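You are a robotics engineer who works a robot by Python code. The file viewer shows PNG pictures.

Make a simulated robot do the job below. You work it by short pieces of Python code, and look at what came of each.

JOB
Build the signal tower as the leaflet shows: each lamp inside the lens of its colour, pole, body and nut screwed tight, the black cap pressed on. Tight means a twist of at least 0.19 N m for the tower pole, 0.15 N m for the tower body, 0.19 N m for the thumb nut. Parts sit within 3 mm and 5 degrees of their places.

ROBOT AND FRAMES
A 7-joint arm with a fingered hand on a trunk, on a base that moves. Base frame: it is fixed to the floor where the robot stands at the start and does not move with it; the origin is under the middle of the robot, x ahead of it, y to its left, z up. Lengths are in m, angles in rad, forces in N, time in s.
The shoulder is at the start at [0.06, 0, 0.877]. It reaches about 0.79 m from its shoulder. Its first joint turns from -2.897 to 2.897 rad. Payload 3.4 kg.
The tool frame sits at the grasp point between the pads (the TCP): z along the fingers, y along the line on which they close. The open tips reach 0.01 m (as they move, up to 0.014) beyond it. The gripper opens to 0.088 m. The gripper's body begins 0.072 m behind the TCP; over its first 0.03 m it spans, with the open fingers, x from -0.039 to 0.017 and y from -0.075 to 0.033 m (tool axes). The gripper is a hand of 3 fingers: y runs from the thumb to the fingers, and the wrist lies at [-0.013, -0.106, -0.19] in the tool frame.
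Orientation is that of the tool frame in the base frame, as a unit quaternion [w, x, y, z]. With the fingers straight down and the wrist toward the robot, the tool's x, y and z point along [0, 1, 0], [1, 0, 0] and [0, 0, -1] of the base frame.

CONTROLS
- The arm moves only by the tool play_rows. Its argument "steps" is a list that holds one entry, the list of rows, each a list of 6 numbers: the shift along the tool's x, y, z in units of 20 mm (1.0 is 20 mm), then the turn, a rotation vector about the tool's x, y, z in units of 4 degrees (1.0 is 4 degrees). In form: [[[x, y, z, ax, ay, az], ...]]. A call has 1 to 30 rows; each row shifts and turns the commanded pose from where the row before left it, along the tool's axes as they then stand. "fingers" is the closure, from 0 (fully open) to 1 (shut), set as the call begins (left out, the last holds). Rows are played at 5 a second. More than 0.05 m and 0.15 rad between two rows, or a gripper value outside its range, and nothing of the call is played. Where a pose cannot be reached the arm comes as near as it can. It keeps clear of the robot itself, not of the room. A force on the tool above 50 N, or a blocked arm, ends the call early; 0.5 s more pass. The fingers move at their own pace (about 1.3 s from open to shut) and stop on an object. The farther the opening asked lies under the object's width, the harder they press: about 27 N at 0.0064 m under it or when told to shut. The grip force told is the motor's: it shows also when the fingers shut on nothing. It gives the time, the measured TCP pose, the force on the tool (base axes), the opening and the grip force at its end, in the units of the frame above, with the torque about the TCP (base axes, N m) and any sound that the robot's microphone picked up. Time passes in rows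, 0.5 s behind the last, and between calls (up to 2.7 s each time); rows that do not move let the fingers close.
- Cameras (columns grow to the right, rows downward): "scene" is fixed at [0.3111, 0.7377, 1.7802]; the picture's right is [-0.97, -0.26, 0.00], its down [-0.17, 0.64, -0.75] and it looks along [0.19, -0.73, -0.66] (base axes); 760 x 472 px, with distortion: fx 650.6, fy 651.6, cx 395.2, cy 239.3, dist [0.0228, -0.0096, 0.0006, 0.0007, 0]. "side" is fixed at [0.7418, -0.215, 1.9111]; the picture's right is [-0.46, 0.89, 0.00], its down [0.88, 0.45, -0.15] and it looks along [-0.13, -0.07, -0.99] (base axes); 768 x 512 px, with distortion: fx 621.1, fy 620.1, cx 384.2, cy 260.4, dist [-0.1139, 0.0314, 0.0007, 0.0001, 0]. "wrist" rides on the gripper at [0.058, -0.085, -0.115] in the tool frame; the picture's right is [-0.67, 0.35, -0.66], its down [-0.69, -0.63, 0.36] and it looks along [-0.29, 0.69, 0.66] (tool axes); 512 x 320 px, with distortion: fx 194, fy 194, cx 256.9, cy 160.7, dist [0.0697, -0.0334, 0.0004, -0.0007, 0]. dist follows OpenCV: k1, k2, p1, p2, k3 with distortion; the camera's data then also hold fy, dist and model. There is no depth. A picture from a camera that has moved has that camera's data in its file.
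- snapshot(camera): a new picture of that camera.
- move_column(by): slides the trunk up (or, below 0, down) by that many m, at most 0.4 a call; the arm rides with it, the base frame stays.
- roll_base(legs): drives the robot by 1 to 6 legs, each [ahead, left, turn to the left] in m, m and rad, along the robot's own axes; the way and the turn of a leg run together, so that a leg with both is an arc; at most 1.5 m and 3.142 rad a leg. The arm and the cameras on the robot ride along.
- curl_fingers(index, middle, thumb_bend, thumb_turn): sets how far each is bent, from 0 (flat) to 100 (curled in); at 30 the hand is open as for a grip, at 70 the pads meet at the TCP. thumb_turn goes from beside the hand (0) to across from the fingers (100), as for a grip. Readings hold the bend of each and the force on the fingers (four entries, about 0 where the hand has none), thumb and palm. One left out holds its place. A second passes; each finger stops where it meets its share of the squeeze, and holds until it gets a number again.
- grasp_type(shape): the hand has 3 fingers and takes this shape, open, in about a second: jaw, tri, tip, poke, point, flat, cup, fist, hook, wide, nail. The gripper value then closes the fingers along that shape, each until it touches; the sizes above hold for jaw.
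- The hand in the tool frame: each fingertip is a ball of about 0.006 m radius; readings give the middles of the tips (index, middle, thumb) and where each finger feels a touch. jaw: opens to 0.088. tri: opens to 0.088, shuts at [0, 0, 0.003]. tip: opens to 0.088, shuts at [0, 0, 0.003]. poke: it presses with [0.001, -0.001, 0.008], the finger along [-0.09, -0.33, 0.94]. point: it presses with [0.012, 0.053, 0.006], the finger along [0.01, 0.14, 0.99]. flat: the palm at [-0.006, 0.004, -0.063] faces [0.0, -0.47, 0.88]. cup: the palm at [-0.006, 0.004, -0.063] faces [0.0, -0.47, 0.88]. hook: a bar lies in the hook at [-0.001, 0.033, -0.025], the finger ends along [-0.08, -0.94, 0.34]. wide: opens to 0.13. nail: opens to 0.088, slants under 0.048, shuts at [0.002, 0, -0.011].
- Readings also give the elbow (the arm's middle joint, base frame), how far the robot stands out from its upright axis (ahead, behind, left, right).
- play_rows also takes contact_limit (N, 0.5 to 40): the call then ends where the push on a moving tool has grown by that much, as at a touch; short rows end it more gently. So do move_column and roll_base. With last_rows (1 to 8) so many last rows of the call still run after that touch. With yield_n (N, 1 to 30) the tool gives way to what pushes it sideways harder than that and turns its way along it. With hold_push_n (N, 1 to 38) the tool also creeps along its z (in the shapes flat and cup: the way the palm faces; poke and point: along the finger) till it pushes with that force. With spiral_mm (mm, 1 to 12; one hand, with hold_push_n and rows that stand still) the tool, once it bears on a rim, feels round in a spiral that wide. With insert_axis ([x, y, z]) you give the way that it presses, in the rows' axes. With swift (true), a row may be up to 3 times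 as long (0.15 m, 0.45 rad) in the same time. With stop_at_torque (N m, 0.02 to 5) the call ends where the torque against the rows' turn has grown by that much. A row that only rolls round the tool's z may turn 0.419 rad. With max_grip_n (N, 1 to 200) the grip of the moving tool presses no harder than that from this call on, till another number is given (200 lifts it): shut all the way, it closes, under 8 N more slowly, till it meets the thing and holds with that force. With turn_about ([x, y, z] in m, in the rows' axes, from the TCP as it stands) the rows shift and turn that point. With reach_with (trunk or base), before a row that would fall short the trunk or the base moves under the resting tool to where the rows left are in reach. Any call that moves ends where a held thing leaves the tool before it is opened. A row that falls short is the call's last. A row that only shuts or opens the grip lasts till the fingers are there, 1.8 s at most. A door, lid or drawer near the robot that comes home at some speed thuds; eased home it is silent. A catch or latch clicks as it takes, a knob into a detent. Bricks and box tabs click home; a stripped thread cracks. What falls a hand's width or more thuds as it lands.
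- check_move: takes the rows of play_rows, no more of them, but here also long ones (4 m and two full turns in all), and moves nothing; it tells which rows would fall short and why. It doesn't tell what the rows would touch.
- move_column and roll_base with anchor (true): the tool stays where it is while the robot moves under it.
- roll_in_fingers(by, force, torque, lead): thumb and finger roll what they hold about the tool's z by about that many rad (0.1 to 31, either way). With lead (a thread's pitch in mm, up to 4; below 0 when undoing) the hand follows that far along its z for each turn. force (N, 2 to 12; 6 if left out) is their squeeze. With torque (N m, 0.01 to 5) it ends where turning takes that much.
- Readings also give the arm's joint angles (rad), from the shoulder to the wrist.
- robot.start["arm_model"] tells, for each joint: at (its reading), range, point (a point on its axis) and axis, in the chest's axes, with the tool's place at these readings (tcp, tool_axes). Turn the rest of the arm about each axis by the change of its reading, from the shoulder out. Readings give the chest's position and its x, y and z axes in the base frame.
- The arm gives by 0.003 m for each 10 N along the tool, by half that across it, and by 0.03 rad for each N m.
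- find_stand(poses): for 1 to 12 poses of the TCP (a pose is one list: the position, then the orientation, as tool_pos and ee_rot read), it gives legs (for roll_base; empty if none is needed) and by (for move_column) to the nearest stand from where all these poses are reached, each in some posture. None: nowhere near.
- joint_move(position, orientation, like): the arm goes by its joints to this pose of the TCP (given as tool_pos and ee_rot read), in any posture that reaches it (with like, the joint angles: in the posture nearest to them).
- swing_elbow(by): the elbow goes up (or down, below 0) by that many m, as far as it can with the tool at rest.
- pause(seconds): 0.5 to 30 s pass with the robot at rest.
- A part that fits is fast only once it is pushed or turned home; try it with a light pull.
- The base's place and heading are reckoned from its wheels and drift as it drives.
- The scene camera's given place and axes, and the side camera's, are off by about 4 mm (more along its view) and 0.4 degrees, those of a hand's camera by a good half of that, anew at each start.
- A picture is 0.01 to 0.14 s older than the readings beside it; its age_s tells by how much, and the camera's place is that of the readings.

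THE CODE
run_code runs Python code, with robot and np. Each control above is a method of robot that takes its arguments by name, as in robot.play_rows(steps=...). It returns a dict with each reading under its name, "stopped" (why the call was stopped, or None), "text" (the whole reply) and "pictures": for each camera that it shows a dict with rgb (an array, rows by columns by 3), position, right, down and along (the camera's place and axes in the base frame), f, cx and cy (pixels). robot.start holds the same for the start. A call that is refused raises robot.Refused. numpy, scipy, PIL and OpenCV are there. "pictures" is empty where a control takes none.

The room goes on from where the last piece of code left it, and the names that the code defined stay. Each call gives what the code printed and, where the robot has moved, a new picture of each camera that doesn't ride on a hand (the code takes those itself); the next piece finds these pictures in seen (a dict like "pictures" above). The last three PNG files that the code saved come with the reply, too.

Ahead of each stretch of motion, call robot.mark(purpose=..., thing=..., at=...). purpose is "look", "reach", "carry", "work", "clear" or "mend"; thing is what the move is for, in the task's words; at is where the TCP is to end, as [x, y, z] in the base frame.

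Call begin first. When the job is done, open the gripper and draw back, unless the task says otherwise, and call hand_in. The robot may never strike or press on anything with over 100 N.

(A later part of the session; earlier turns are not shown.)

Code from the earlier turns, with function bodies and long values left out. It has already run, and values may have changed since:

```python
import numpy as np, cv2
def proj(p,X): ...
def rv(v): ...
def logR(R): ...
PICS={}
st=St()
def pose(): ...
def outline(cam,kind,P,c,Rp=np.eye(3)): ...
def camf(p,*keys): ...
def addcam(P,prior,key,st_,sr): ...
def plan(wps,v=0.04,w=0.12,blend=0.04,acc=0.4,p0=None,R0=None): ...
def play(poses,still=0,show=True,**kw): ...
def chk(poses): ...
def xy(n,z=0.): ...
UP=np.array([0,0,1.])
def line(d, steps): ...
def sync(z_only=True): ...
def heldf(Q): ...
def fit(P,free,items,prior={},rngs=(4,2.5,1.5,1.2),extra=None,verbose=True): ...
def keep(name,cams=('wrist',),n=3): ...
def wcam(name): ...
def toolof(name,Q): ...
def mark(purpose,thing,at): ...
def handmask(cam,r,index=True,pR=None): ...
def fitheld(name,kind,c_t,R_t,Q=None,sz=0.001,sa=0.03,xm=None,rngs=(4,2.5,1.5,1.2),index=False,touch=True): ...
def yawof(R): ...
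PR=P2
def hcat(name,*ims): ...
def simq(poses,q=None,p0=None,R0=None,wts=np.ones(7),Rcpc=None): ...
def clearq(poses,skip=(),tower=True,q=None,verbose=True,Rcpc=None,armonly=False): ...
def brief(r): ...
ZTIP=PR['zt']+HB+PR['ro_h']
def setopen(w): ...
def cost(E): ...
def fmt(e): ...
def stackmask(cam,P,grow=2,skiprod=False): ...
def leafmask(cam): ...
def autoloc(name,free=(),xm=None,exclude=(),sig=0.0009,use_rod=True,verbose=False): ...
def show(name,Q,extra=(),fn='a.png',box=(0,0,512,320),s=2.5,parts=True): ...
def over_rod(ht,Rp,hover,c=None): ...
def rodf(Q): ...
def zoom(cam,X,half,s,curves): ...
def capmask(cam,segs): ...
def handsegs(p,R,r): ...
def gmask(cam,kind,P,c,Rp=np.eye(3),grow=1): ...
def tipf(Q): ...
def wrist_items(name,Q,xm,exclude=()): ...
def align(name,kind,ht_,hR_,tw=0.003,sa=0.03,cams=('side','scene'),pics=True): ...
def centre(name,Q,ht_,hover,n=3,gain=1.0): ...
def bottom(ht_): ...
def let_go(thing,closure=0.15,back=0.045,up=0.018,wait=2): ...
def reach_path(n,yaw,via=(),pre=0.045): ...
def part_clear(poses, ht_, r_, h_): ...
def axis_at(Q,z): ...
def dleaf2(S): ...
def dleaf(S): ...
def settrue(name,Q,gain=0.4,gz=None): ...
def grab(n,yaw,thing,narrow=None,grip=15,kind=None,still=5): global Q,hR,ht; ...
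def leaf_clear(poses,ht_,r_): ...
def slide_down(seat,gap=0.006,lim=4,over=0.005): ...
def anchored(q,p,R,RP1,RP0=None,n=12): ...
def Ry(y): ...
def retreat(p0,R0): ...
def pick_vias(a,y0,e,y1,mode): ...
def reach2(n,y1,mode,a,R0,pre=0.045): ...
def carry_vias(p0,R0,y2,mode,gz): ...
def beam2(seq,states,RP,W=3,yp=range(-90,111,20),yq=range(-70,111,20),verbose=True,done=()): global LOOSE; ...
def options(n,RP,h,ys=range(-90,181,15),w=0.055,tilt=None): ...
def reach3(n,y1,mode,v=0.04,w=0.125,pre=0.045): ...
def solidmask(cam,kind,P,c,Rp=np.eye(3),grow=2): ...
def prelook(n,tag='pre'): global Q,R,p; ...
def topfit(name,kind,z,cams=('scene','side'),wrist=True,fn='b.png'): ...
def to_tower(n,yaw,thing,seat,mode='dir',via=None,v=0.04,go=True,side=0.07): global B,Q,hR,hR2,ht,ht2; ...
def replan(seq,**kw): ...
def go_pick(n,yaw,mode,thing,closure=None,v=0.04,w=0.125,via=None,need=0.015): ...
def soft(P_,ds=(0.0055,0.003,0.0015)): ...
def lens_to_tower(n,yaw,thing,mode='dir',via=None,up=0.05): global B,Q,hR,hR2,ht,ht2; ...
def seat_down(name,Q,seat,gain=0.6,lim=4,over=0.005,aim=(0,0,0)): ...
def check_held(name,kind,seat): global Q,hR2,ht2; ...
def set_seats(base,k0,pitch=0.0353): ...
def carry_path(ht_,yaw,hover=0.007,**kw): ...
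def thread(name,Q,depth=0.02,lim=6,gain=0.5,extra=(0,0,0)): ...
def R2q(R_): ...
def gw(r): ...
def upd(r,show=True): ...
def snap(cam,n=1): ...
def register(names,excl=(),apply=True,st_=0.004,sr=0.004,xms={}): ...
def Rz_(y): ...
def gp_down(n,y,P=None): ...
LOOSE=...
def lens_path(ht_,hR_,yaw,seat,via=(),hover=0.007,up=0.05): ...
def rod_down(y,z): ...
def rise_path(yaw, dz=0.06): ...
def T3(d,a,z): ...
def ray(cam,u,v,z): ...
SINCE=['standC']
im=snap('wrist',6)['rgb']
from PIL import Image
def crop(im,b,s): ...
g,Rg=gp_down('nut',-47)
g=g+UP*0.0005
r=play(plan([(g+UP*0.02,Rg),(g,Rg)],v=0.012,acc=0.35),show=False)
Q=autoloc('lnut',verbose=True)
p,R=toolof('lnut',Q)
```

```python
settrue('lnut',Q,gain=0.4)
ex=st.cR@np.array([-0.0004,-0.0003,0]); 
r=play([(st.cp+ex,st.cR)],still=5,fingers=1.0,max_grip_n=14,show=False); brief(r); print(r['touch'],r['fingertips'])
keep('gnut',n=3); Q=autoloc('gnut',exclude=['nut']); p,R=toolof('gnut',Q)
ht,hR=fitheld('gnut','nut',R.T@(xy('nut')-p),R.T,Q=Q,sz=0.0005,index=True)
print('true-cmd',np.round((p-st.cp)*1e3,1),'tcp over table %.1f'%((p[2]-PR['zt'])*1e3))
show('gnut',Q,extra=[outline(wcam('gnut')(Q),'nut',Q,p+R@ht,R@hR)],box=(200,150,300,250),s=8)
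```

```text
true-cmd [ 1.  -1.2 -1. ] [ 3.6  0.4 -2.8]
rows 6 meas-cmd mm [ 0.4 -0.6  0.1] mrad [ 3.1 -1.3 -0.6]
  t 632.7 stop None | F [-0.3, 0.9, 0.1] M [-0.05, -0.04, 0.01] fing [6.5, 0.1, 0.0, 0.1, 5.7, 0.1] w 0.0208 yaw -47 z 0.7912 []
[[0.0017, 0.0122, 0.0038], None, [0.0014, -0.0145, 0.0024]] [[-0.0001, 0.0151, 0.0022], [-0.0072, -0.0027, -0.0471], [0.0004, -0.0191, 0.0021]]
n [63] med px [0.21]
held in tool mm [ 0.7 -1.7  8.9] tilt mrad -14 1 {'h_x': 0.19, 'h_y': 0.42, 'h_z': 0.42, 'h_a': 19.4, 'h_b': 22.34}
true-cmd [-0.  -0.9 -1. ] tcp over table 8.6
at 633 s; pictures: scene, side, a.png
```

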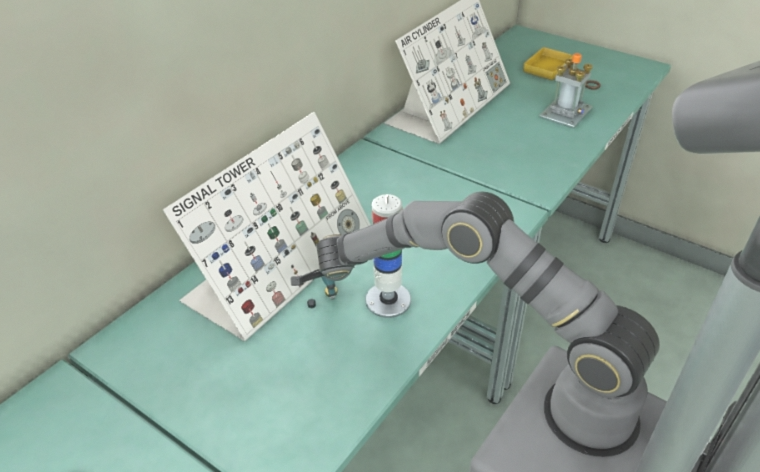

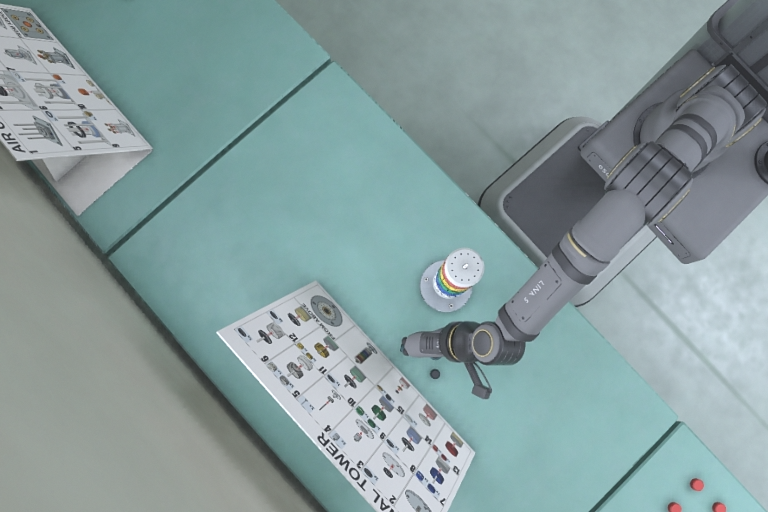

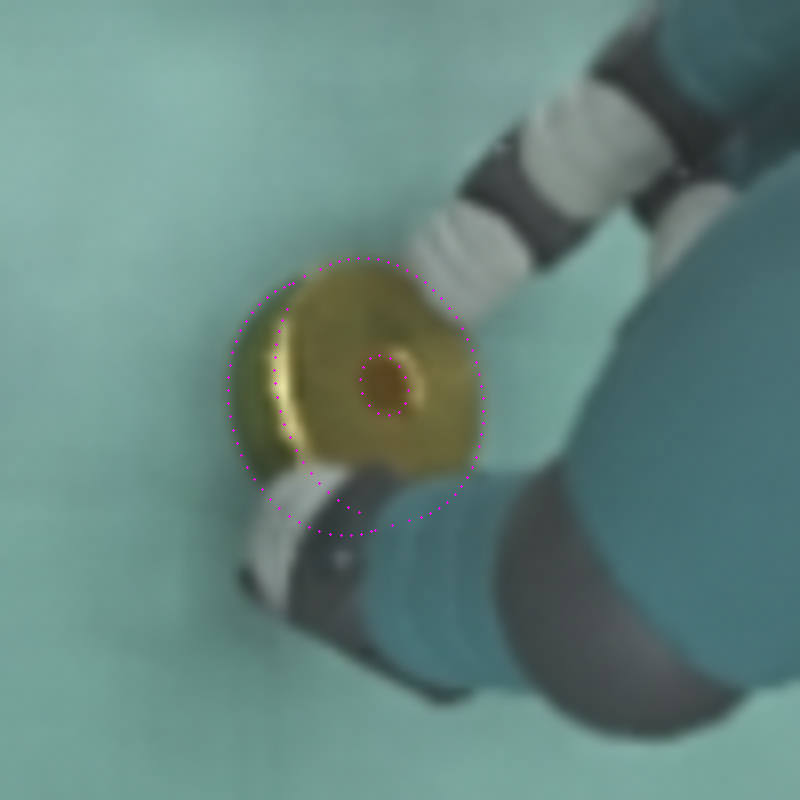

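```python
settrue('gnut',Q,gain=0.4)
setopen(0.026)
def over_tip(ht_,yaw,hover):
    R_=Rz_(yaw); return tipf(PR)+UP*hover-R_@ht_,R_
def carry_down(ht_,yaw,hover=0.007,slow=(0.004,0.007)):
    t,Rt=over_tip(ht_,yaw,hover); P_=[]; p0=st.cp.copy()
    for s_ in slow: p0=p0+UP*s_; P_.append((p0.copy(),st.cR))
    y0=yawof(st.cR)
    w1=np.r_[p0[:2],PR['zt']+0.17]; w2=np.r_[(p0*0.85+t*0.15)[:2],t[2]+0.035]; w3=t+UP*0.035
    P_+=plan([(w1,st.cR),(w2,Rz_(-47+0.35*(yaw+47))),(w3,Rt),(t+UP*0.008,Rt)],p0=p0,R0=st.cR,v=0.036,w=0.115,blend=0.035,acc=0.36)
    P_+=[(t+UP*0.003,Rt),(t,Rt)]
    return P_
for yaw in (-20,0,10,20,30):
    B=carry_down(ht,yaw); print(yaw,part_clear(B,ht,0.013,0.008),end=' '); qs=clearq(B,skip=('nut',)); print('   minq2',np.abs(np.array(qs)[:,1]).min().round(2))
    t,Rt=over_tip(ht,yaw,-0.017); c=tipf(PR)
    S_=[(t,Rt)]+[(c+rv(UP*np.radians(-d))@(t-c),rv(UP*np.radians(-d))@Rt) for d in range(6,91,6)]
    q_=np.array(simq(S_,qs[-1])); print(np.round(q_[::5],2))
```

```text
true-cmd [-0.  -0.9 -1. ] [1.1 0.7 0.3]
-20 32.0 n 18 err 0 lim 0.87(j4) step 0.23 q [ 0.66  0.09  0.52  1.7  -0.24  0.74  0.31] sw -3 | trod 13(r17,s6), tower 23(r17,s0), cap 29(r0,s6), leaf 31(r0,s1)
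   minq2 0.09
[[ 0.65  0.11  0.52  1.76 -0.27  0.67  0.34]
 [ 0.44  0.19  0.47  1.67 -0.7   0.96  1.17]
 [ 0.28  0.37  0.42  1.43 -0.81  1.38  1.66]
 [ 0.15  0.61  0.34  1.07 -0.77  1.78  2.01]]
0 35.5 n 20 err 0 lim 0.90(j4) step 0.25 q [ 0.91  0.14  0.71  1.67  0.08  0.74 -0.29] sw -6 | trod 13(r19,s6), tower 23(r19,s0), cap 29(r0,s6), leaf 31(r0,s1)
   minq2 0.13
[[ 0.91  0.15  0.71  1.73  0.08  0.67 -0.3 ]
 [ 0.67  0.13  0.6   1.75 -0.48  0.74  0.68]
 [ 0.46  0.25  0.54  1.6  -0.79  1.11  1.37]
 [ 0.29  0.46  0.48  1.32 -0.84  1.54  1.8 ]]
10 35.9 n 21 err 0 lim 0.94(j4) step 0.23 q [ 1.04  0.2   0.84  1.63  0.16  0.8  -0.52] sw -9 | trod 13(r20,s6), tower 23(r20,s0), cap 29(r0,s6), leaf 31(r0,s1)
   minq2 0.19
[[ 1.04  0.22  0.84  1.69  0.16  0.72 -0.54]
 [ 0.8   0.12  0.68  1.76 -0.31  0.67  0.37]
 [ 0.57  0.2   0.61  1.67 -0.74  0.98  1.19]
 [ 0.37  0.39  0.54  1.43 -0.86  1.41  1.68]]
20 36.3 n 22 err 0 lim 0.99(j6) step 0.20 q [ 1.14  0.29  0.96  1.57  0.16  0.87 -0.69] sw -15 | trod 12(r21,s6), tower 23(r21,s0), cap 29(r0,s6), leaf 31(r0,s1)
   minq2 0.29
[[ 1.14  0.31  0.96  1.63  0.16  0.8  -0.72]
 [ 0.94  0.14  0.78  1.75 -0.13  0.65  0.05]
 [ 0.68  0.16  0.67  1.72 -0.65  0.85  0.97]
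 [ 0.46  0.33  0.61  1.52 -0.86  1.27  1.55]]
30 36.3 n 23 err 0 lim 0.99(j6) step 0.18 q [ 1.18  0.41  1.06  1.49  0.1   0.96 -0.82] sw -23 | trod 12(r22,s6), tower 23(r22,s0), cap 29(r0,s6), leaf 31(r0,s1)
   minq2 0.37
[[ 1.19  0.43  1.06  1.56  0.1   0.89 -0.84]
 [ 1.07  0.18  0.9   1.73  0.    0.67 -0.24]
 [ 0.79  0.14  0.74  1.75 -0.51  0.75  0.7 ]
 [ 0.56  0.27  0.66  1.6  -0.83  1.13  1.39]]
at 633 s; pictures: none, as the robot has not moved
```

```python
YN=15
B=carry_down(ht,YN); clearq(B,skip=('nut',))
if chk(B):
    mark('carry','brass thumb nut',over_tip(ht,YN,-0.002)[0])
    r=play(B,show=False); brief(r); LOOSE.discard('nut'); print(r.get('touch'),r['fingertips'],r['joint angles'])
    keep('onut',cams=('wrist','side','scene'),n=4)
    cw=wcam('onut')(PR); p,R=toolof('onut',PR)
    L=[(cw,50,6)]+[(camf(PICS['onut'][c_],c_)(PR),25,12) for c_ in ('side','scene')]
    hcat('a.png',*[zoom(cam,p+R@ht,half,s,[outline(cam,'nut',PR,p+R@ht,R@hR),outline(cam,'rod',PR,*rodf(PR)),outline(cam,'cover',PR,axis_at(PR,0.2455),np.eye(3))]) for cam,half,s in L])
```

```text
n 21 err 0 lim 0.97(j4) step 0.22 q [ 1.09  0.24  0.9   1.6   0.17  0.83 -0.62] sw -12 | trod 13(r20,s6), tower 23(r20,s0), cap 29(r0,s6), leaf 31(r0,s1)
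every row is in reach
rows 21 meas-cmd mm [-1.9  1.6  2.6] mrad [-1.6 -4.2  0.9]
  t 637.3 stop None | F [0.5, -0.8, -0.2] M [0.01, 0.0, -0.01] fing [5.8, 0.1, 0.0, 0.0, 6.0, 0.0] w 0.0197 yaw 15 z 1.0769 []
[[0.0009, 0.0107, 0.0037], None, [0.0012, -0.0142, 0.0018]] [[0.0001, 0.015, 0.0031], [-0.0072, -0.0021, -0.0492], [0.0013, -0.0185, 0.0013]] [1.115, 0.237, 0.92, 1.6, 0.173, 0.833, -0.62]
at 637 s; pictures: scene, side, a.png
```

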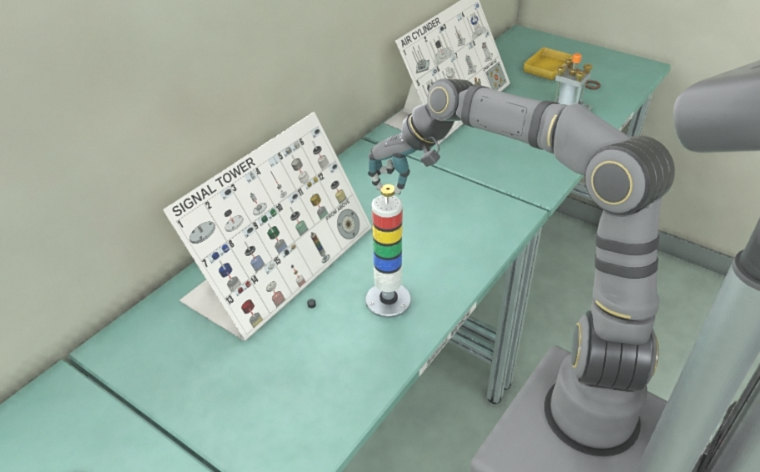

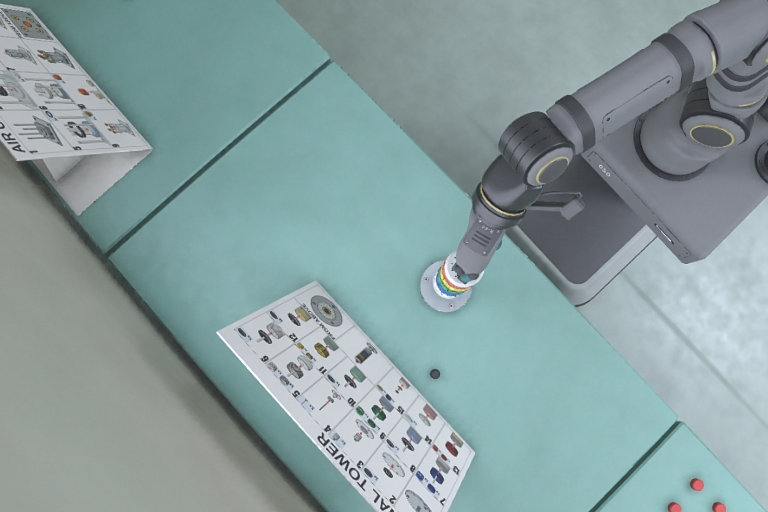

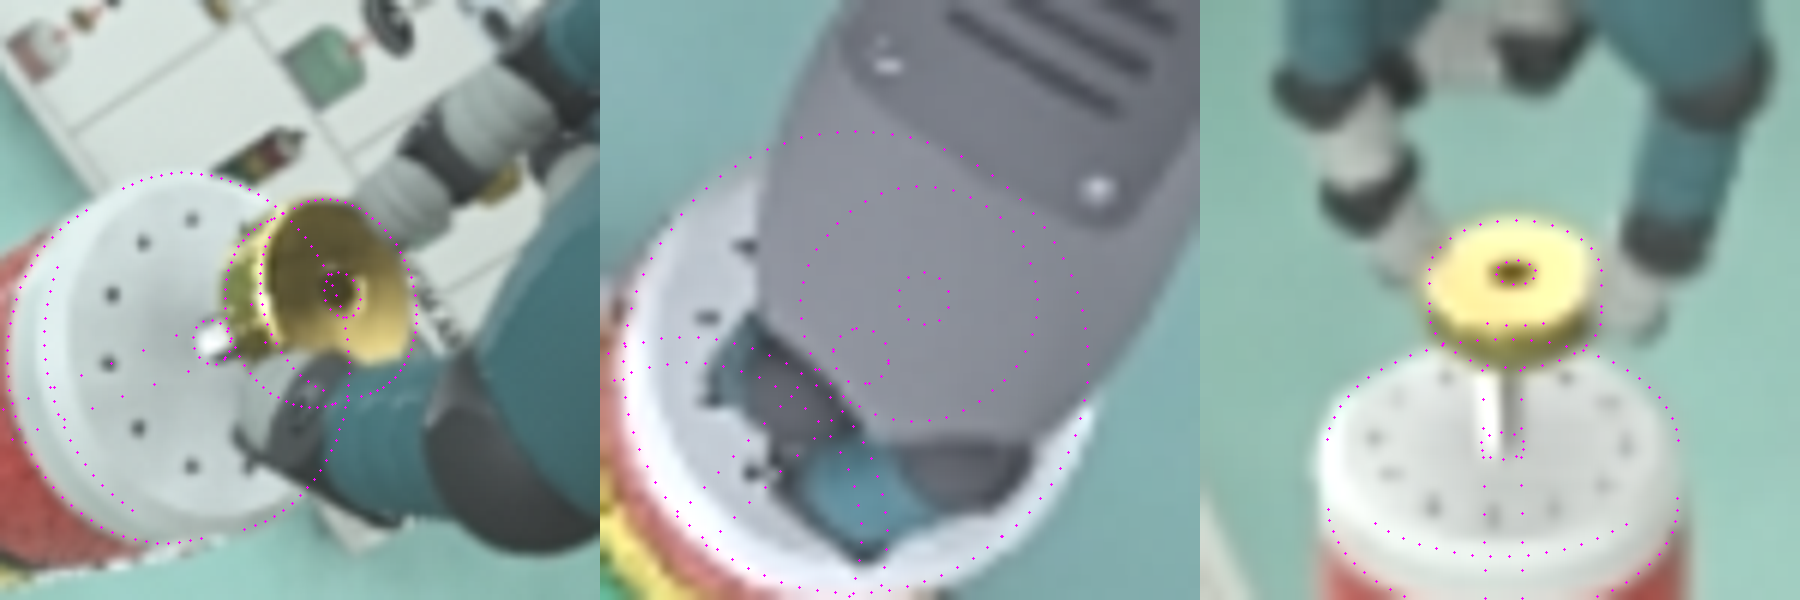

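```python
from scipy import ndimage as ndi
def holes(cam,c,rh=0.0185,tol=0.003,sig=0.9,thr=6):
    im=cam['rgb'].astype(float).mean(2); d=ndi.gaussian_filter(im,3*sig)-ndi.gaussian_filter(im,sig)
    mx=(d==ndi.maximum_filter(d,5))&(d>thr); out=[]
    for v,u in zip(*np.nonzero(mx)):
        if not(2<u<im.shape[1]-3 and 2<v<im.shape[0]-3): continue
        rgb=cam['rgb'][v-3:v+4,u-3:u+4].astype(float); ring=np.r_[rgb[0],rgb[-1],rgb[:,0],rgb[:,-1]]
        if ring.mean(1).std()>9 or np.ptp(ring.mean(0))>25: continue
        du=(d[v,u+1]-d[v,u-1])/(2*(2*d[v,u]-d[v,u+1]-d[v,u-1])); dv=(d[v+1,u]-d[v-1,u])/(2*(2*d[v,u]-d[v+1,u]-d[v-1,u]))
        X=ray(cam,u+du,v+dv,c[2]); rr=np.linalg.norm((X-c)[:2])
        if abs(rr-rh)<tol: out.append((u+du,v+dv,np.arctan2(X[1]-c[1],X[0]-c[0]),rr,d[v,u]))
    return np.array(out)
ct=axis_at(PR,0.2596)
for nm in ('up_cover','standC','onut'):
    Qh=autoloc(nm,verbose=True); cam=wcam(nm)(Qh); Hs=holes(cam,ct); 
    print(nm,np.round(np.degrees(Hs[:,2])%30,1),np.round(Hs[:,3]*1e3,1),np.round(Hs[:,4]))
print([k for k in cam.keys()])
```

```text
fit {'cap': (16, 0.22), 'stud': (55, 0.16)}
up_cover [ 9.8  9.   9.  10.3 12.5 16.9] [20.  19.2 18.5 17.8 17.7 19.1] [34. 43. 40. 50. 50. 46.]
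  fit {'cap': (16, 0.13), 'stud': (54, 0.19)}
standC [11.4 11.  10.9 11.9 13.  15.2 15. ] [19.5 18.9 18.7 18.3 18.2 19.1 18.6] [29. 41. 39. 45. 52. 35. 45.]
  fit {'cap': (16, 0.05), 'stud': (61, 0.16)}
onut [ 9.5 10.5 12.2 14.  15.9 17.1] [18.8 18.1 17.8 17.9 18.2 18.7] [31. 34. 42. 41. 39. 35.]
['position', 'right', 'down', 'along', 'f', 'cx', 'cy', 'fy', 'dist', 'model', 'age_s', 'rgb']
at 637 s; pictures: none, as the robot has not moved
```

```python
def ringres(Q,cam,Hs):
    k=np.round((Hs[:,2]-np.radians(12.5))/np.radians(30)); a=Q['cv_ph']+k*np.radians(30)
    X=np.c_[Q['cv_x']+Q['cv_r']*np.cos(a),Q['cv_y']+Q['cv_r']*np.sin(a),np.full(len(a),Q['cv_z'])]
    return ((proj(cam,X)-Hs[:,:2])/0.15).ravel()
names=['up_cover','standC','onut']
Q=dict(PR); Q.update(cv_x=ct[0],cv_y=ct[1],cv_z=ct[2],cv_r=0.019,cv_ph=np.radians(12.5)); pr={'cv_x':0.001,'cv_y':0.001,'cv_z':0.001,'cv_r':0.001,'cv_ph':0.1}; items=[]; HS={}
for nm in names:
    Qh=autoloc(nm); HS[nm]=holes(wcam(nm)(Qh),ct); addcam(Q,pr,nm,0.0009,0.0025)
    for k_ in pr:
        if k_.startswith(nm): Q[k_]=Qh[k_]; pr[k_]=(0,pr[k_] if not isinstance(pr[k_],tuple) else pr[k_][1])
    xm=np.zeros((320,512),bool)
    if nm=='onut': p,R=toolof(nm,Q); xm=solidmask(wcam(nm)(Q),'nut',Q,p+R@ht,R@hR)
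    items+=wrist_items(nm,Q,xm)[0]
ex=lambda Q: np.concatenate([ringres(Q,wcam(nm)(Q),HS[nm]) for nm in names])
Q=fit(Q,list(pr),items,pr,rngs=(2,1.5,1.2),extra=ex)
print('cover centre - axis',np.round((np.array([Q['cv_x'],Q['cv_y'],Q['cv_z']])-ct)*1e3,2),'r',Q['cv_r'],np.degrees(Q['cv_ph']),{k:fit.sd[k] for k in('cv_x','cv_y','cv_z','cv_r')},'rms px',ex(Q).std()*0.15)
p,R=toolof('onut',Q); print('true-meas',np.round((p-pose()[0])*1e3,1))
h1,R1=fitheld('onut','nut',ht,hR,Q=Q,sz=0.0007,sa=0.03,index=True)
print('nut - cover centre',np.round((p+R@h1-[Q['cv_x'],Q['cv_y'],Q['cv_z']])*1e3,2),'nut - tipf',np.round((p+R@h1-tipf(PR))*1e3,2))
cam=wcam('onut')(Q); cc=np.array([Q['cv_x'],Q['cv_y'],ZTIP]); ph=np.linspace(0,2*np.pi,24)
ringp=lambda c,r_: c+np.c_[r_*np.cos(ph),r_*np.sin(ph),0*ph]
cs=camf(PICS['onut']['scene'],'scene')(Q)
hcat('a.png',zoom(cam,cc,22,16,[ringp(cc,0.0029),ringp(cc-UP*0.0173,0.0029),outline(cam,'nut',Q,p+R@h1,R@R1)]),zoom(cs,cc,16,22,[ringp(cc,0.0029),ringp(cc-UP*0.0173,0.0029),outline(cs,'nut',Q,p+R@h1,R@R1)]))
Qn=Q
```

```text
n [16, 56, 16, 53, 16, 60] med px [0.11, 0.14, 0.13, 0.19, 0.05, 0.16]
cover centre - axis [ 0.47 -0.67  0.39] r 0.01899206634573312 13.048284192665854 {'cv_x': 0.43, 'cv_y': 0.37, 'cv_z': 0.85, 'cv_r': 0.1} rms px 0.06982817934791964
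true-meas [-1.   0.  -0.4]
n [60] med px [0.52]
held in tool mm [ 1.1 -1.7  9.1] tilt mrad -2 -13 {'h_x': 0.44, 'h_y': 0.33, 'h_z': 0.53, 'h_a': 21.71, 'h_b': 23.57}
nut - cover centre [-3.38  2.62 25.95] nut - tipf [-2.91  1.91  9.02]
at 637 s; pictures: a.png
```

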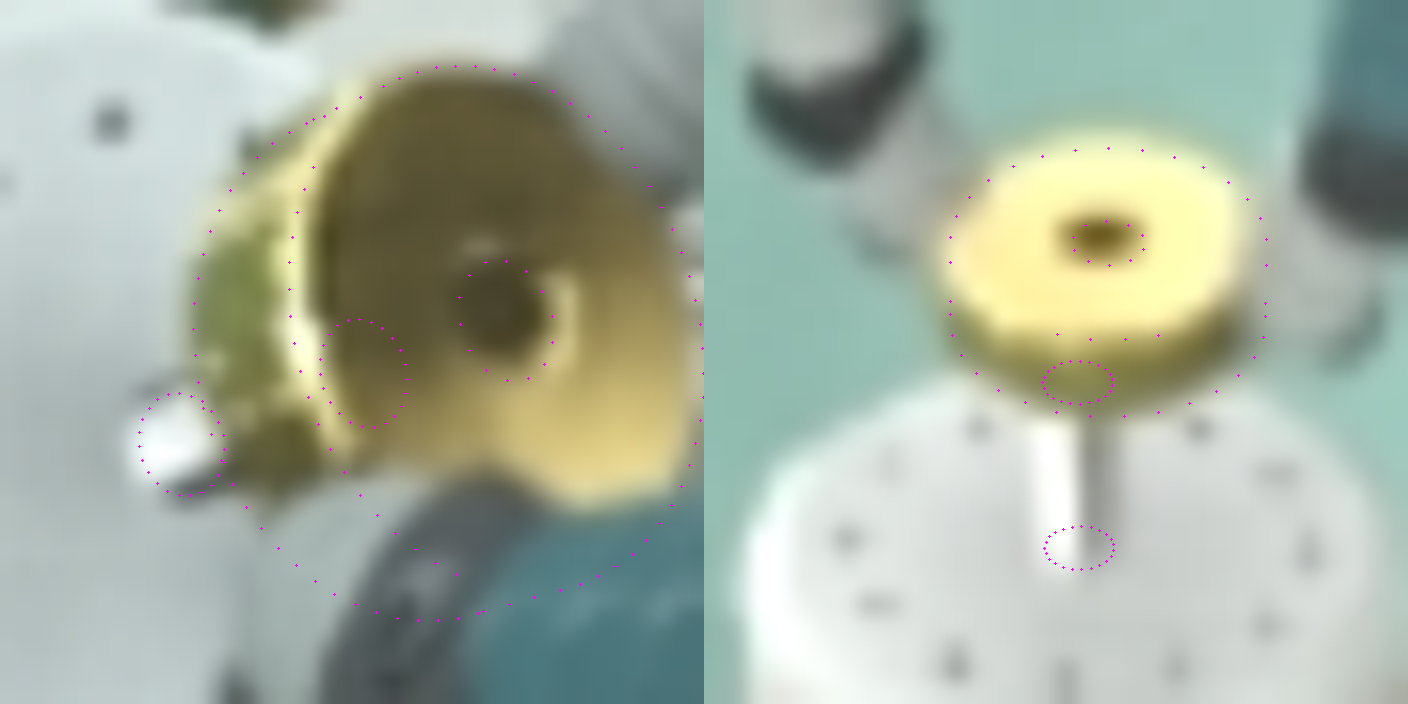

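```python
CV={k:Qn[k] for k in('cv_x','cv_y','cv_z','cv_r','cv_ph')}
TIP=np.r_[0.6*np.array([CV['cv_x'],CV['cv_y']])+0.4*tipf(PR)[:2],ZTIP]
def align_top(name,kind,ht_,hR_,fitpart=True,zoomz=None,sz=0.0007,pic=True):
    kk=PICS[name]; p,R=toolof(name,PR); cw=wcam(name)
    xm=solidmask(cw(PR),kind,PR,p+R@ht_,R@hR_,grow=3) if kind else np.zeros((320,512),bool)
    Q=autoloc(name,xm=xm); Q.update(CV); c0=np.array([CV['cv_x'],CV['cv_y'],CV['cv_z']]); Hs=holes(cw(Q),c0,rh=0.019)
    Hs=np.array([h for h in Hs if abs((np.degrees(h[2]-CV['cv_ph'])+15)%30-15)<9])
    pr={}
    for i in range(3): pr[name+'_t%d'%i]=(0,0.0009); pr[name+'_r%d'%i]=(0,0.0025)
    pr.update(cv_x=0.0002,cv_y=0.0002,cv_ph=0.05)
    def rr(Q):
        k=np.round((Hs[:,2]-CV['cv_ph'])/np.radians(30)); a=Q['cv_ph']+k*np.radians(30)
        X=np.c_[Q['cv_x']+Q['cv_r']*np.cos(a),Q['cv_y']+Q['cv_r']*np.sin(a),np.full(len(a),Q['cv_z'])]
        return ((proj(cw(Q),X)-Hs[:,:2])/0.15).ravel()
    Q=fit(Q,list(pr),wrist_items(name,Q,xm)[0],pr,rngs=(2,1.5,1.2),extra=rr if len(Hs) else None); p,R=toolof(name,Q)
    print('holes',len(Hs),'rms %.2f'%(rr(Q).std()*0.15 if len(Hs) else 0),'phase %.1f'%np.degrees(Q['cv_ph']),'true-meas',np.round((p-np.array(kk['r']['tool_pos']))*1e3,1),'true-cmd',np.round((p-kk['cp'])*1e3,1))
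    if not kind: return Q,None,None
    h1,R1=fitheld(name,kind,ht_,hR_,Q=Q,sz=sz,sa=0.03,index=True) if fitpart else (ht_,hR_)
    c=p+R@h1; print('part - tip',np.round((c-TIP)*1e3,2),'bottom %.1f'%((c[2]-PR['zt'])*1e3))
    if pic:
        cam=cw(Q); cs=camf(kk['scene'],'scene')(Q); cc=TIP if zoomz is None else np.r_[TIP[:2],PR['zt']+zoomz]
        hcat('a.png',zoom(cam,cc,30,12,[ringp(TIP,0.0029),ringp(TIP-UP*0.017,0.0029),outline(cam,kind,Q,c,R@R1)]),zoom(cs,cc,18,20,[ringp(TIP,0.0029),ringp(TIP-UP*0.017,0.0029),outline(cs,kind,Q,c,R@R1)]))
    return Q,h1,R1
ht=(ht+h1)/2
p,R=toolof('onut',Qn); off=p+R@ht-TIP; e=p-st.cp; print(off*1e3,e*1e3)
gain=0.7; d=-(off-(1-gain)*e); d[2]+=0.0028
st.cp=st.cp+e*gain
print('move',d*1e3)
r=play([(st.cp+d*np.array([0.7,0.7,0.4]),st.cR),(st.cp+d*np.array([1,1,0.8]),st.cR),(st.cp+d,st.cR)],show=False,contact_limit=3); brief(r)
keep('onut2',cams=('wrist','scene'),n=4); Q,h1,R1=align_top('onut2','nut',ht,hR)
```

```text
[-3.1628  2.165   9.1022] [-2.8869  1.598   2.1944]
move [ 2.2967 -1.6856 -5.6439]
rows 3 meas-cmd mm [ 0.9 -0.5 -0.7] mrad [-2.9 -2.7  0.9]
  t 638.3 stop None | F [0.9, -1.0, -0.6] M [0.0, 0.03, 0.0] fing [5.8, 0.1, 0.1, 0.0, 5.9, 0.1] w 0.0197 yaw 15 z 1.0695 []
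n [17, 62] med px [0.06, 0.18]
holes 6 rms 0.05 phase 13.2 true-meas [-0.3 -0.2 -0.1] true-cmd [ 0.6 -0.7 -0.8]
n [60] med px [0.42]
held in tool mm [ 1.1 -1.6  9.4] tilt mrad 11 -1 {'h_x': 0.44, 'h_y': 0.33, 'h_z': 0.53, 'h_a': 21.03, 'h_b': 24.19}
part - tip [ 0.74 -0.58  1.68] bottom 278.6
at 638 s; pictures: scene, side, a.png
```

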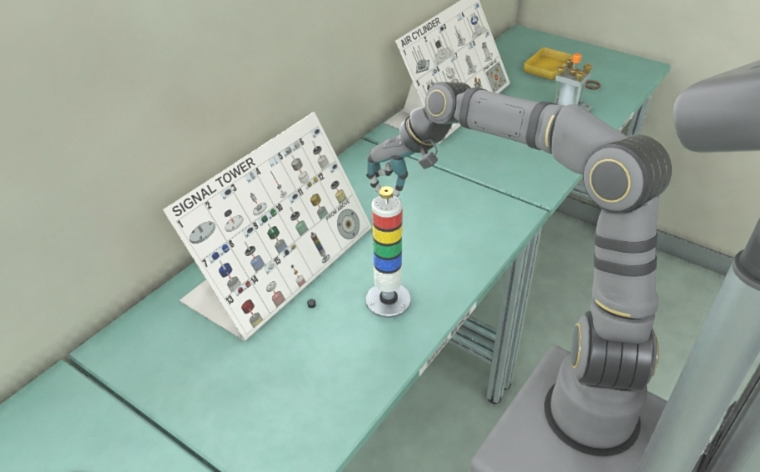

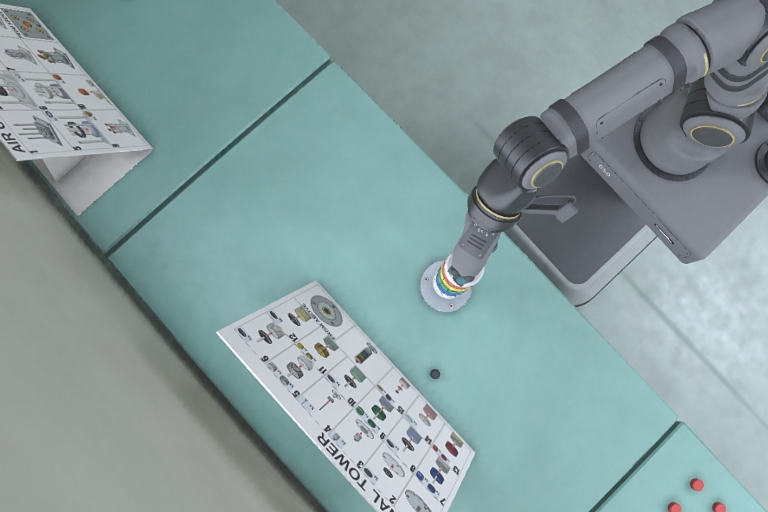

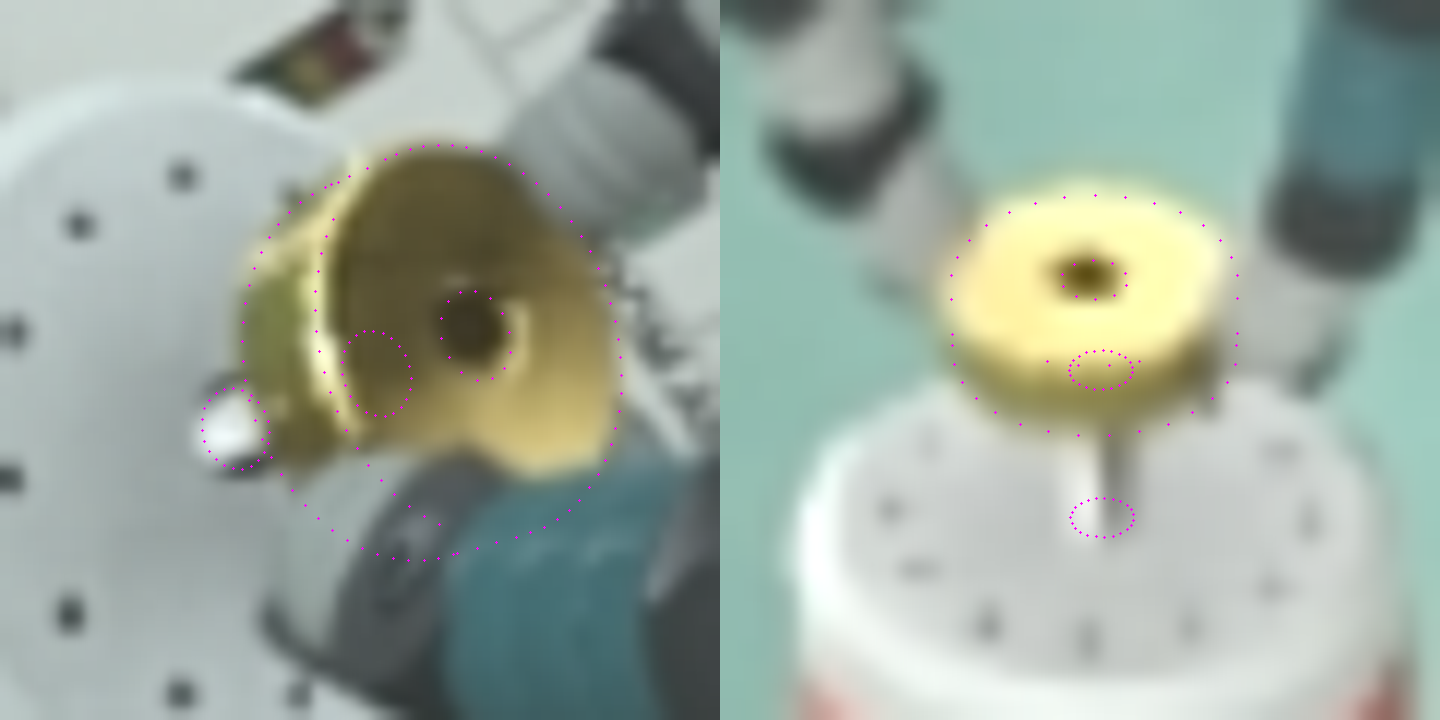

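```python
p,R=toolof('onut2',Q); e=p-st.cp; st.cp=st.cp+e*0.7
ht=(ht+h1)/2
d=np.array([-0.0006,0.0004,0])
zs=[0.0005,0.0014,0.0024,0.0034,0.0044,0.0054,0.0066,0.008,0.0095]
r=play([(st.cp+d*(0.8 if i==0 else 1)-UP*z,st.cR) for i,z in enumerate(zs)],contact_limit=2.5,show=False); brief(r)
if r['stopped']: sync()
print(r['touch'],r['fingertips'])
keep('snut',cams=('wrist','scene'),n=4); Q,h1,R1=align_top('snut','nut',ht,hR,sz=0.0015)
```

```text
rows 9 meas-cmd mm [0.1 0.6 1.3] mrad [-2.9 -2.7 -1.9]
  t 640.6 stop None | F [-0.4, -1.1, -0.1] M [0.0, 0.01, -0.02] fing [5.8, 0.1, 0.0, 0.1, 5.9, 0.1] w 0.0198 yaw 15 z 1.0615 []
[[0.0016, 0.011, 0.0038], None, [0.0007, -0.0139, 0.0024]] [[0.0001, 0.015, 0.0031], [-0.0072, -0.0021, -0.0492], [0.0002, -0.019, 0.0016]]
n [17, 62] med px [0.08, 0.16]
holes 4 rms 0.05 phase 13.0 true-meas [-0.1 -0.4 -0.7] true-cmd [-0.1  0.2  0.6]
n [59] med px [0.41]
held in tool mm [ 0.5 -1.5  9.4] tilt mrad 6 2 {'h_x': 0.56, 'h_y': 0.42, 'h_z': 0.71, 'h_a': 18.59, 'h_b': 23.99}
part - tip [-0.06 -0.3  -6.96] bottom 270.0
at 641 s; pictures: scene, side, a.png
```

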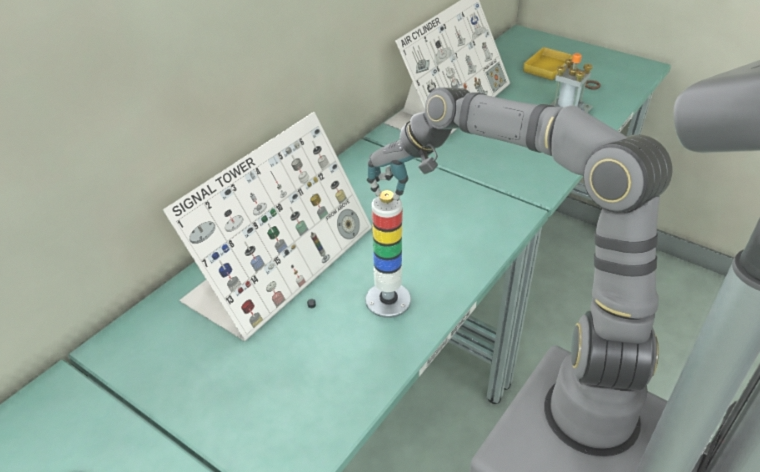

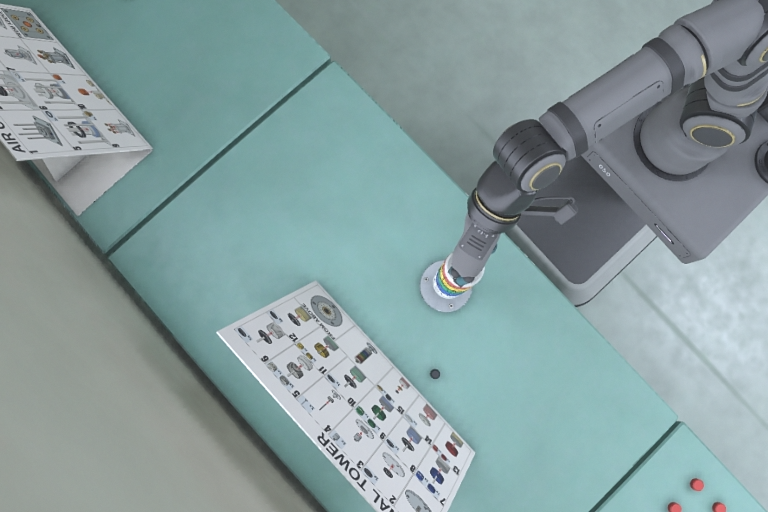

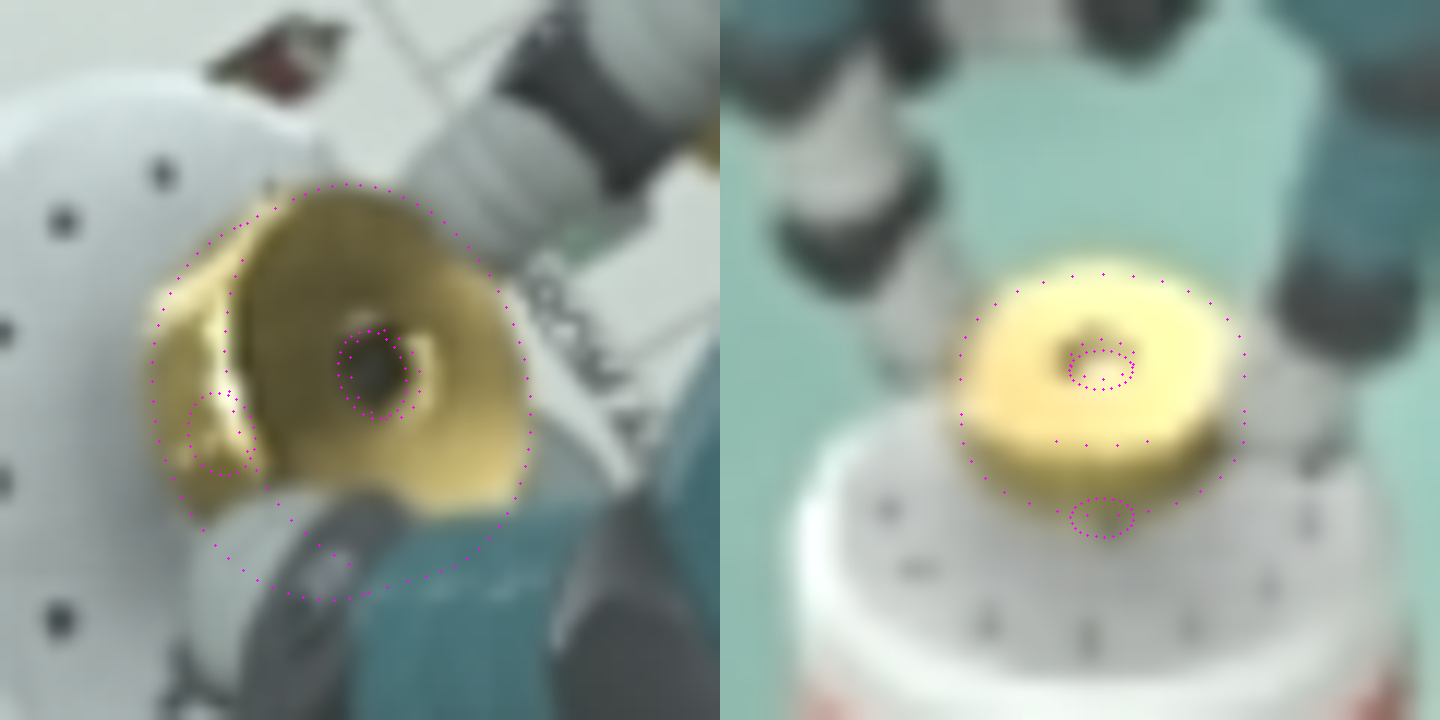

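```python
r=play(line(-UP,[0.001]*11),contact_limit=2.5,show=False); brief(r)
if r['stopped']: sync()
print(r['touch'],r['fingertips'])
keep('snut2',cams=('wrist','scene'),n=4); Q,h1,R1=align_top('snut2','nut',ht,hR,sz=0.0015,zoomz=0.27)
```

```text
rows 11 meas-cmd mm [0.1 0.6 6.9] mrad [-2.9 -2.7 -1.9]
  t 642.4 stop stopped in row 6: the force on the tool changed by as much as was asked; the commanded pose now lies on the row's line, as far along as the tool got | F [-0.1, -2.5, -1.4] M [-0.01, 0.0, -0.02] fing [7.6, 0.0, 0.0, 0.0, 7.4, 0.1] w 0.021 yaw 15 z 1.0561 []
[[0.0002, 0.0112, 0.0031], None, [0.0013, -0.0146, 0.0022]] [[-0.0001, 0.0151, 0.0031], [-0.0072, -0.0021, -0.0492], [0.0006, -0.0184, 0.0021]]
n [17, 61] med px [0.08, 0.14]
holes 3 rms 0.03 phase 12.8 true-meas [-0.3 -0.9 -0.1] true-cmd [-0.2 -0.3 -0.1]
n [56] med px [0.42]
held in tool mm [ 0.2 -1.7  9.5] tilt mrad 27 5 {'h_x': 0.55, 'h_y': 0.42, 'h_z': 0.71, 'h_a': 19.06, 'h_b': 23.77}
part - tip [ -0.42  -1.17 -11.89] bottom 265.0
at 642 s; pictures: scene, side, a.png
```

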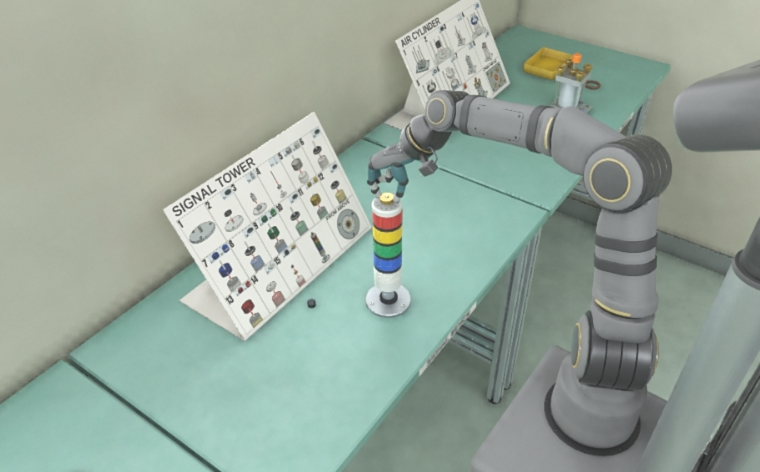

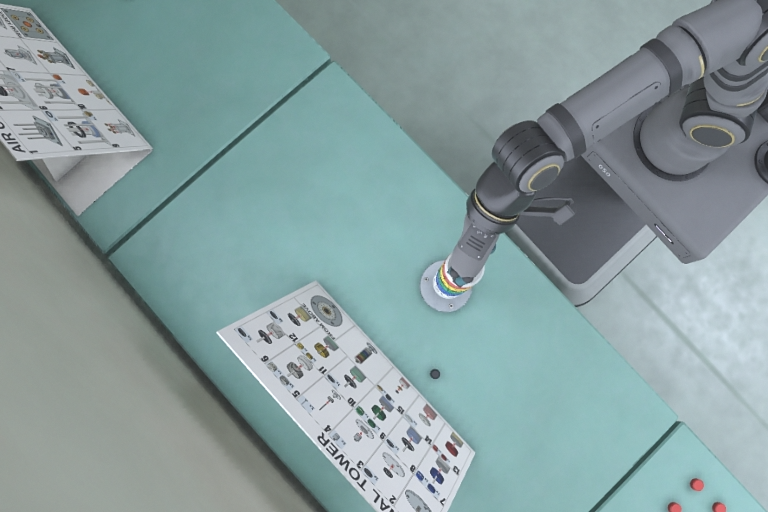

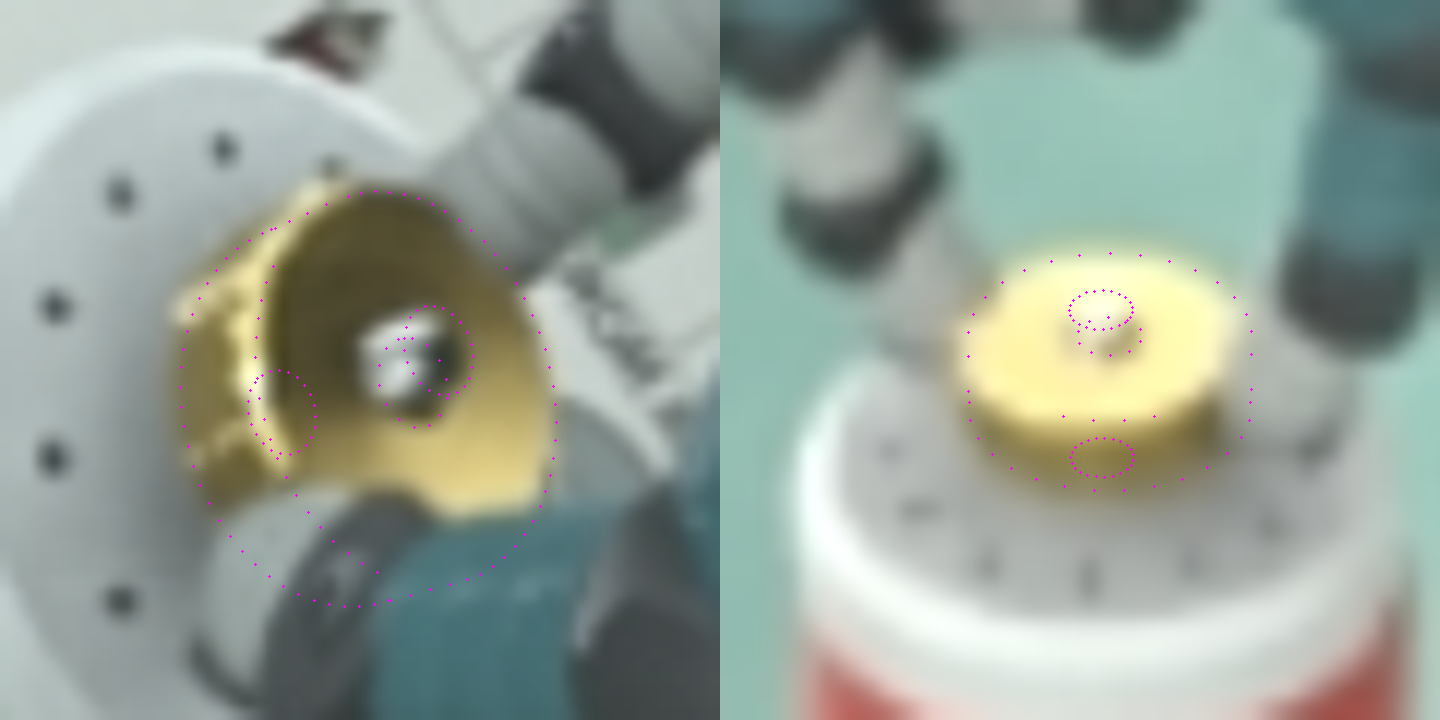

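```python
mark('work','brass thumb nut',np.r_[st.cp[:2],PR['zt']+0.2695])
p0=pose()[0]
r=upd(robot.roll_in_fingers(by=9.0,force=6,lead=2.2),False); brief(r); print(r['text'][-420:]); print({k:v for k,v in r.items() if 'roll' in k}); print(r['text'][:300])
print('moved',np.round((pose()[0]-p0)*1e3,1),r['joint angles'])
sync(False)
def nutlook(name,zb):
    global Q,h1,R1
    keep(name,cams=('wrist','scene'),n=4); p,R=toolof(name,PR)
    Q,h1,R1=align_top(name,'nut',R.T@(np.r_[TIP[:2],PR['zt']+zb]-p),R.T,fitpart=False,pic=False)
    cw=wcam(name); p,R=toolof(name,Q); r_=PICS[name]['r']; Q.update(h_x=TIP[0],h_y=TIP[1],h_z=PR['zt']+zb,h_a=0.,h_b=0.)
    rm=lambda cam: capmask(cam,[(np.r_[TIP[:2],PR['zt']+zb+0.008],TIP,0.004,0.004)])
    cf=camf(PICS[name]['scene'],'scene')
    Q=fit(Q,['h_x','h_y','h_z','h_a','h_b'],[(cw,'nut',heldf,handmask(cw(Q),r_,True)|rm(cw(Q)))],{'h_x':0.0003,'h_y':0.0003,'h_z':0.003,'h_a':0.01,'h_b':0.01},rngs=(3,2,1.5,1.2))
    c,Rp=heldf(Q); print('nut bottom %.1f'%((c[2]-PR['zt'])*1e3),'off',np.round((c-TIP)[:2]*1e3,1),'in tool',np.round(R.T@(c-p)*1e3,1),'tcp %.1f'%((p[2]-PR['zt'])*1e3),fit.sd)
    cc=np.r_[TIP[:2],PR['zt']+0.268]
    hcat('a.png',*[zoom(cam,cc,h_,s_,[ringp(TIP,0.0029),outline(cam,'nut',Q,c,Rp)]) for cam,h_,s_ in((cw(Q),30,12),(cf(Q),18,20))])
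    return c[2]-PR['zt']
zb=nutlook('rnut1',0.2635)
```

```text
t 670.6 stop None | F [-0.6, 0.4, 0.1] M [0.04, -0.03, -0.02] fing [0.0, 0.0, 0.0, 0.0, 0.0, 0.0] w 0.0254 yaw 15 z 1.0532 []
0.0078, -0.0194, 0.0028]]
joint angles: [1.096, 0.269, 0.906, 1.646, 0.155, 0.763, -0.627]
elbow: [0.2173, -0.0028, 1.2845]
trunk travel left (down, up): [-0.512, 0.078]
robot x, y, heading: [0.1207, 0.1021, -0.36]
stands out: [0.567, 0.259, 0.26, 0.281]
chest position: [0.1209, 0.1035, 1.0383]
chest axes: [[0.9359, -0.3522, 0.0003], [0.3522, 0.9359, -0.0003], [-0.0002, 0.0004, 1.0]]
fingers rolled: 9.041
strokes: 14
{'fingers rolled': 9.041}
time_s: 670.6
tool_pos: [0.5878, -0.1598, 1.0532]
ee_rot: [0.002, 0.737, 0.676, 0.0]
contact_force: [-0.6, 0.4, 0.1]
moment: [0.04, -0.03, -0.02]
grip_width: 0.0254
grip_force: 0.1
shape: tip
bend: [59.0, 95.0, 60.0, 100.0]
finger forces: [0.0, 0.0, 0.0, 0.0, 0.0, 0.0]
fingertips: [[0.0084, 0.0173, 
moved [ 1.   0.1 -2.9] [1.096, 0.269, 0.906, 1.646, 0.155, 0.763, -0.627]
n [17, 62] med px [0.05, 0.12]
holes 3 rms 0.06 phase 13.3 true-meas [-1.2 -0.4 -0.4] true-cmd [-1.2 -0.4 -0.4]
part - tip [ -1.05  -0.22 -14.36] bottom 262.6
n [70] med px [0.23]
nut bottom 262.6 off [-0.1 -0.2] in tool [ 0.5 -1.5  8.7] tcp 271.3 {'h_x': 0.23, 'h_y': 0.2, 'h_z': 0.37, 'h_a': 8.99, 'h_b': 9.05}
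at 671 s; pictures: scene, side, a.png
```

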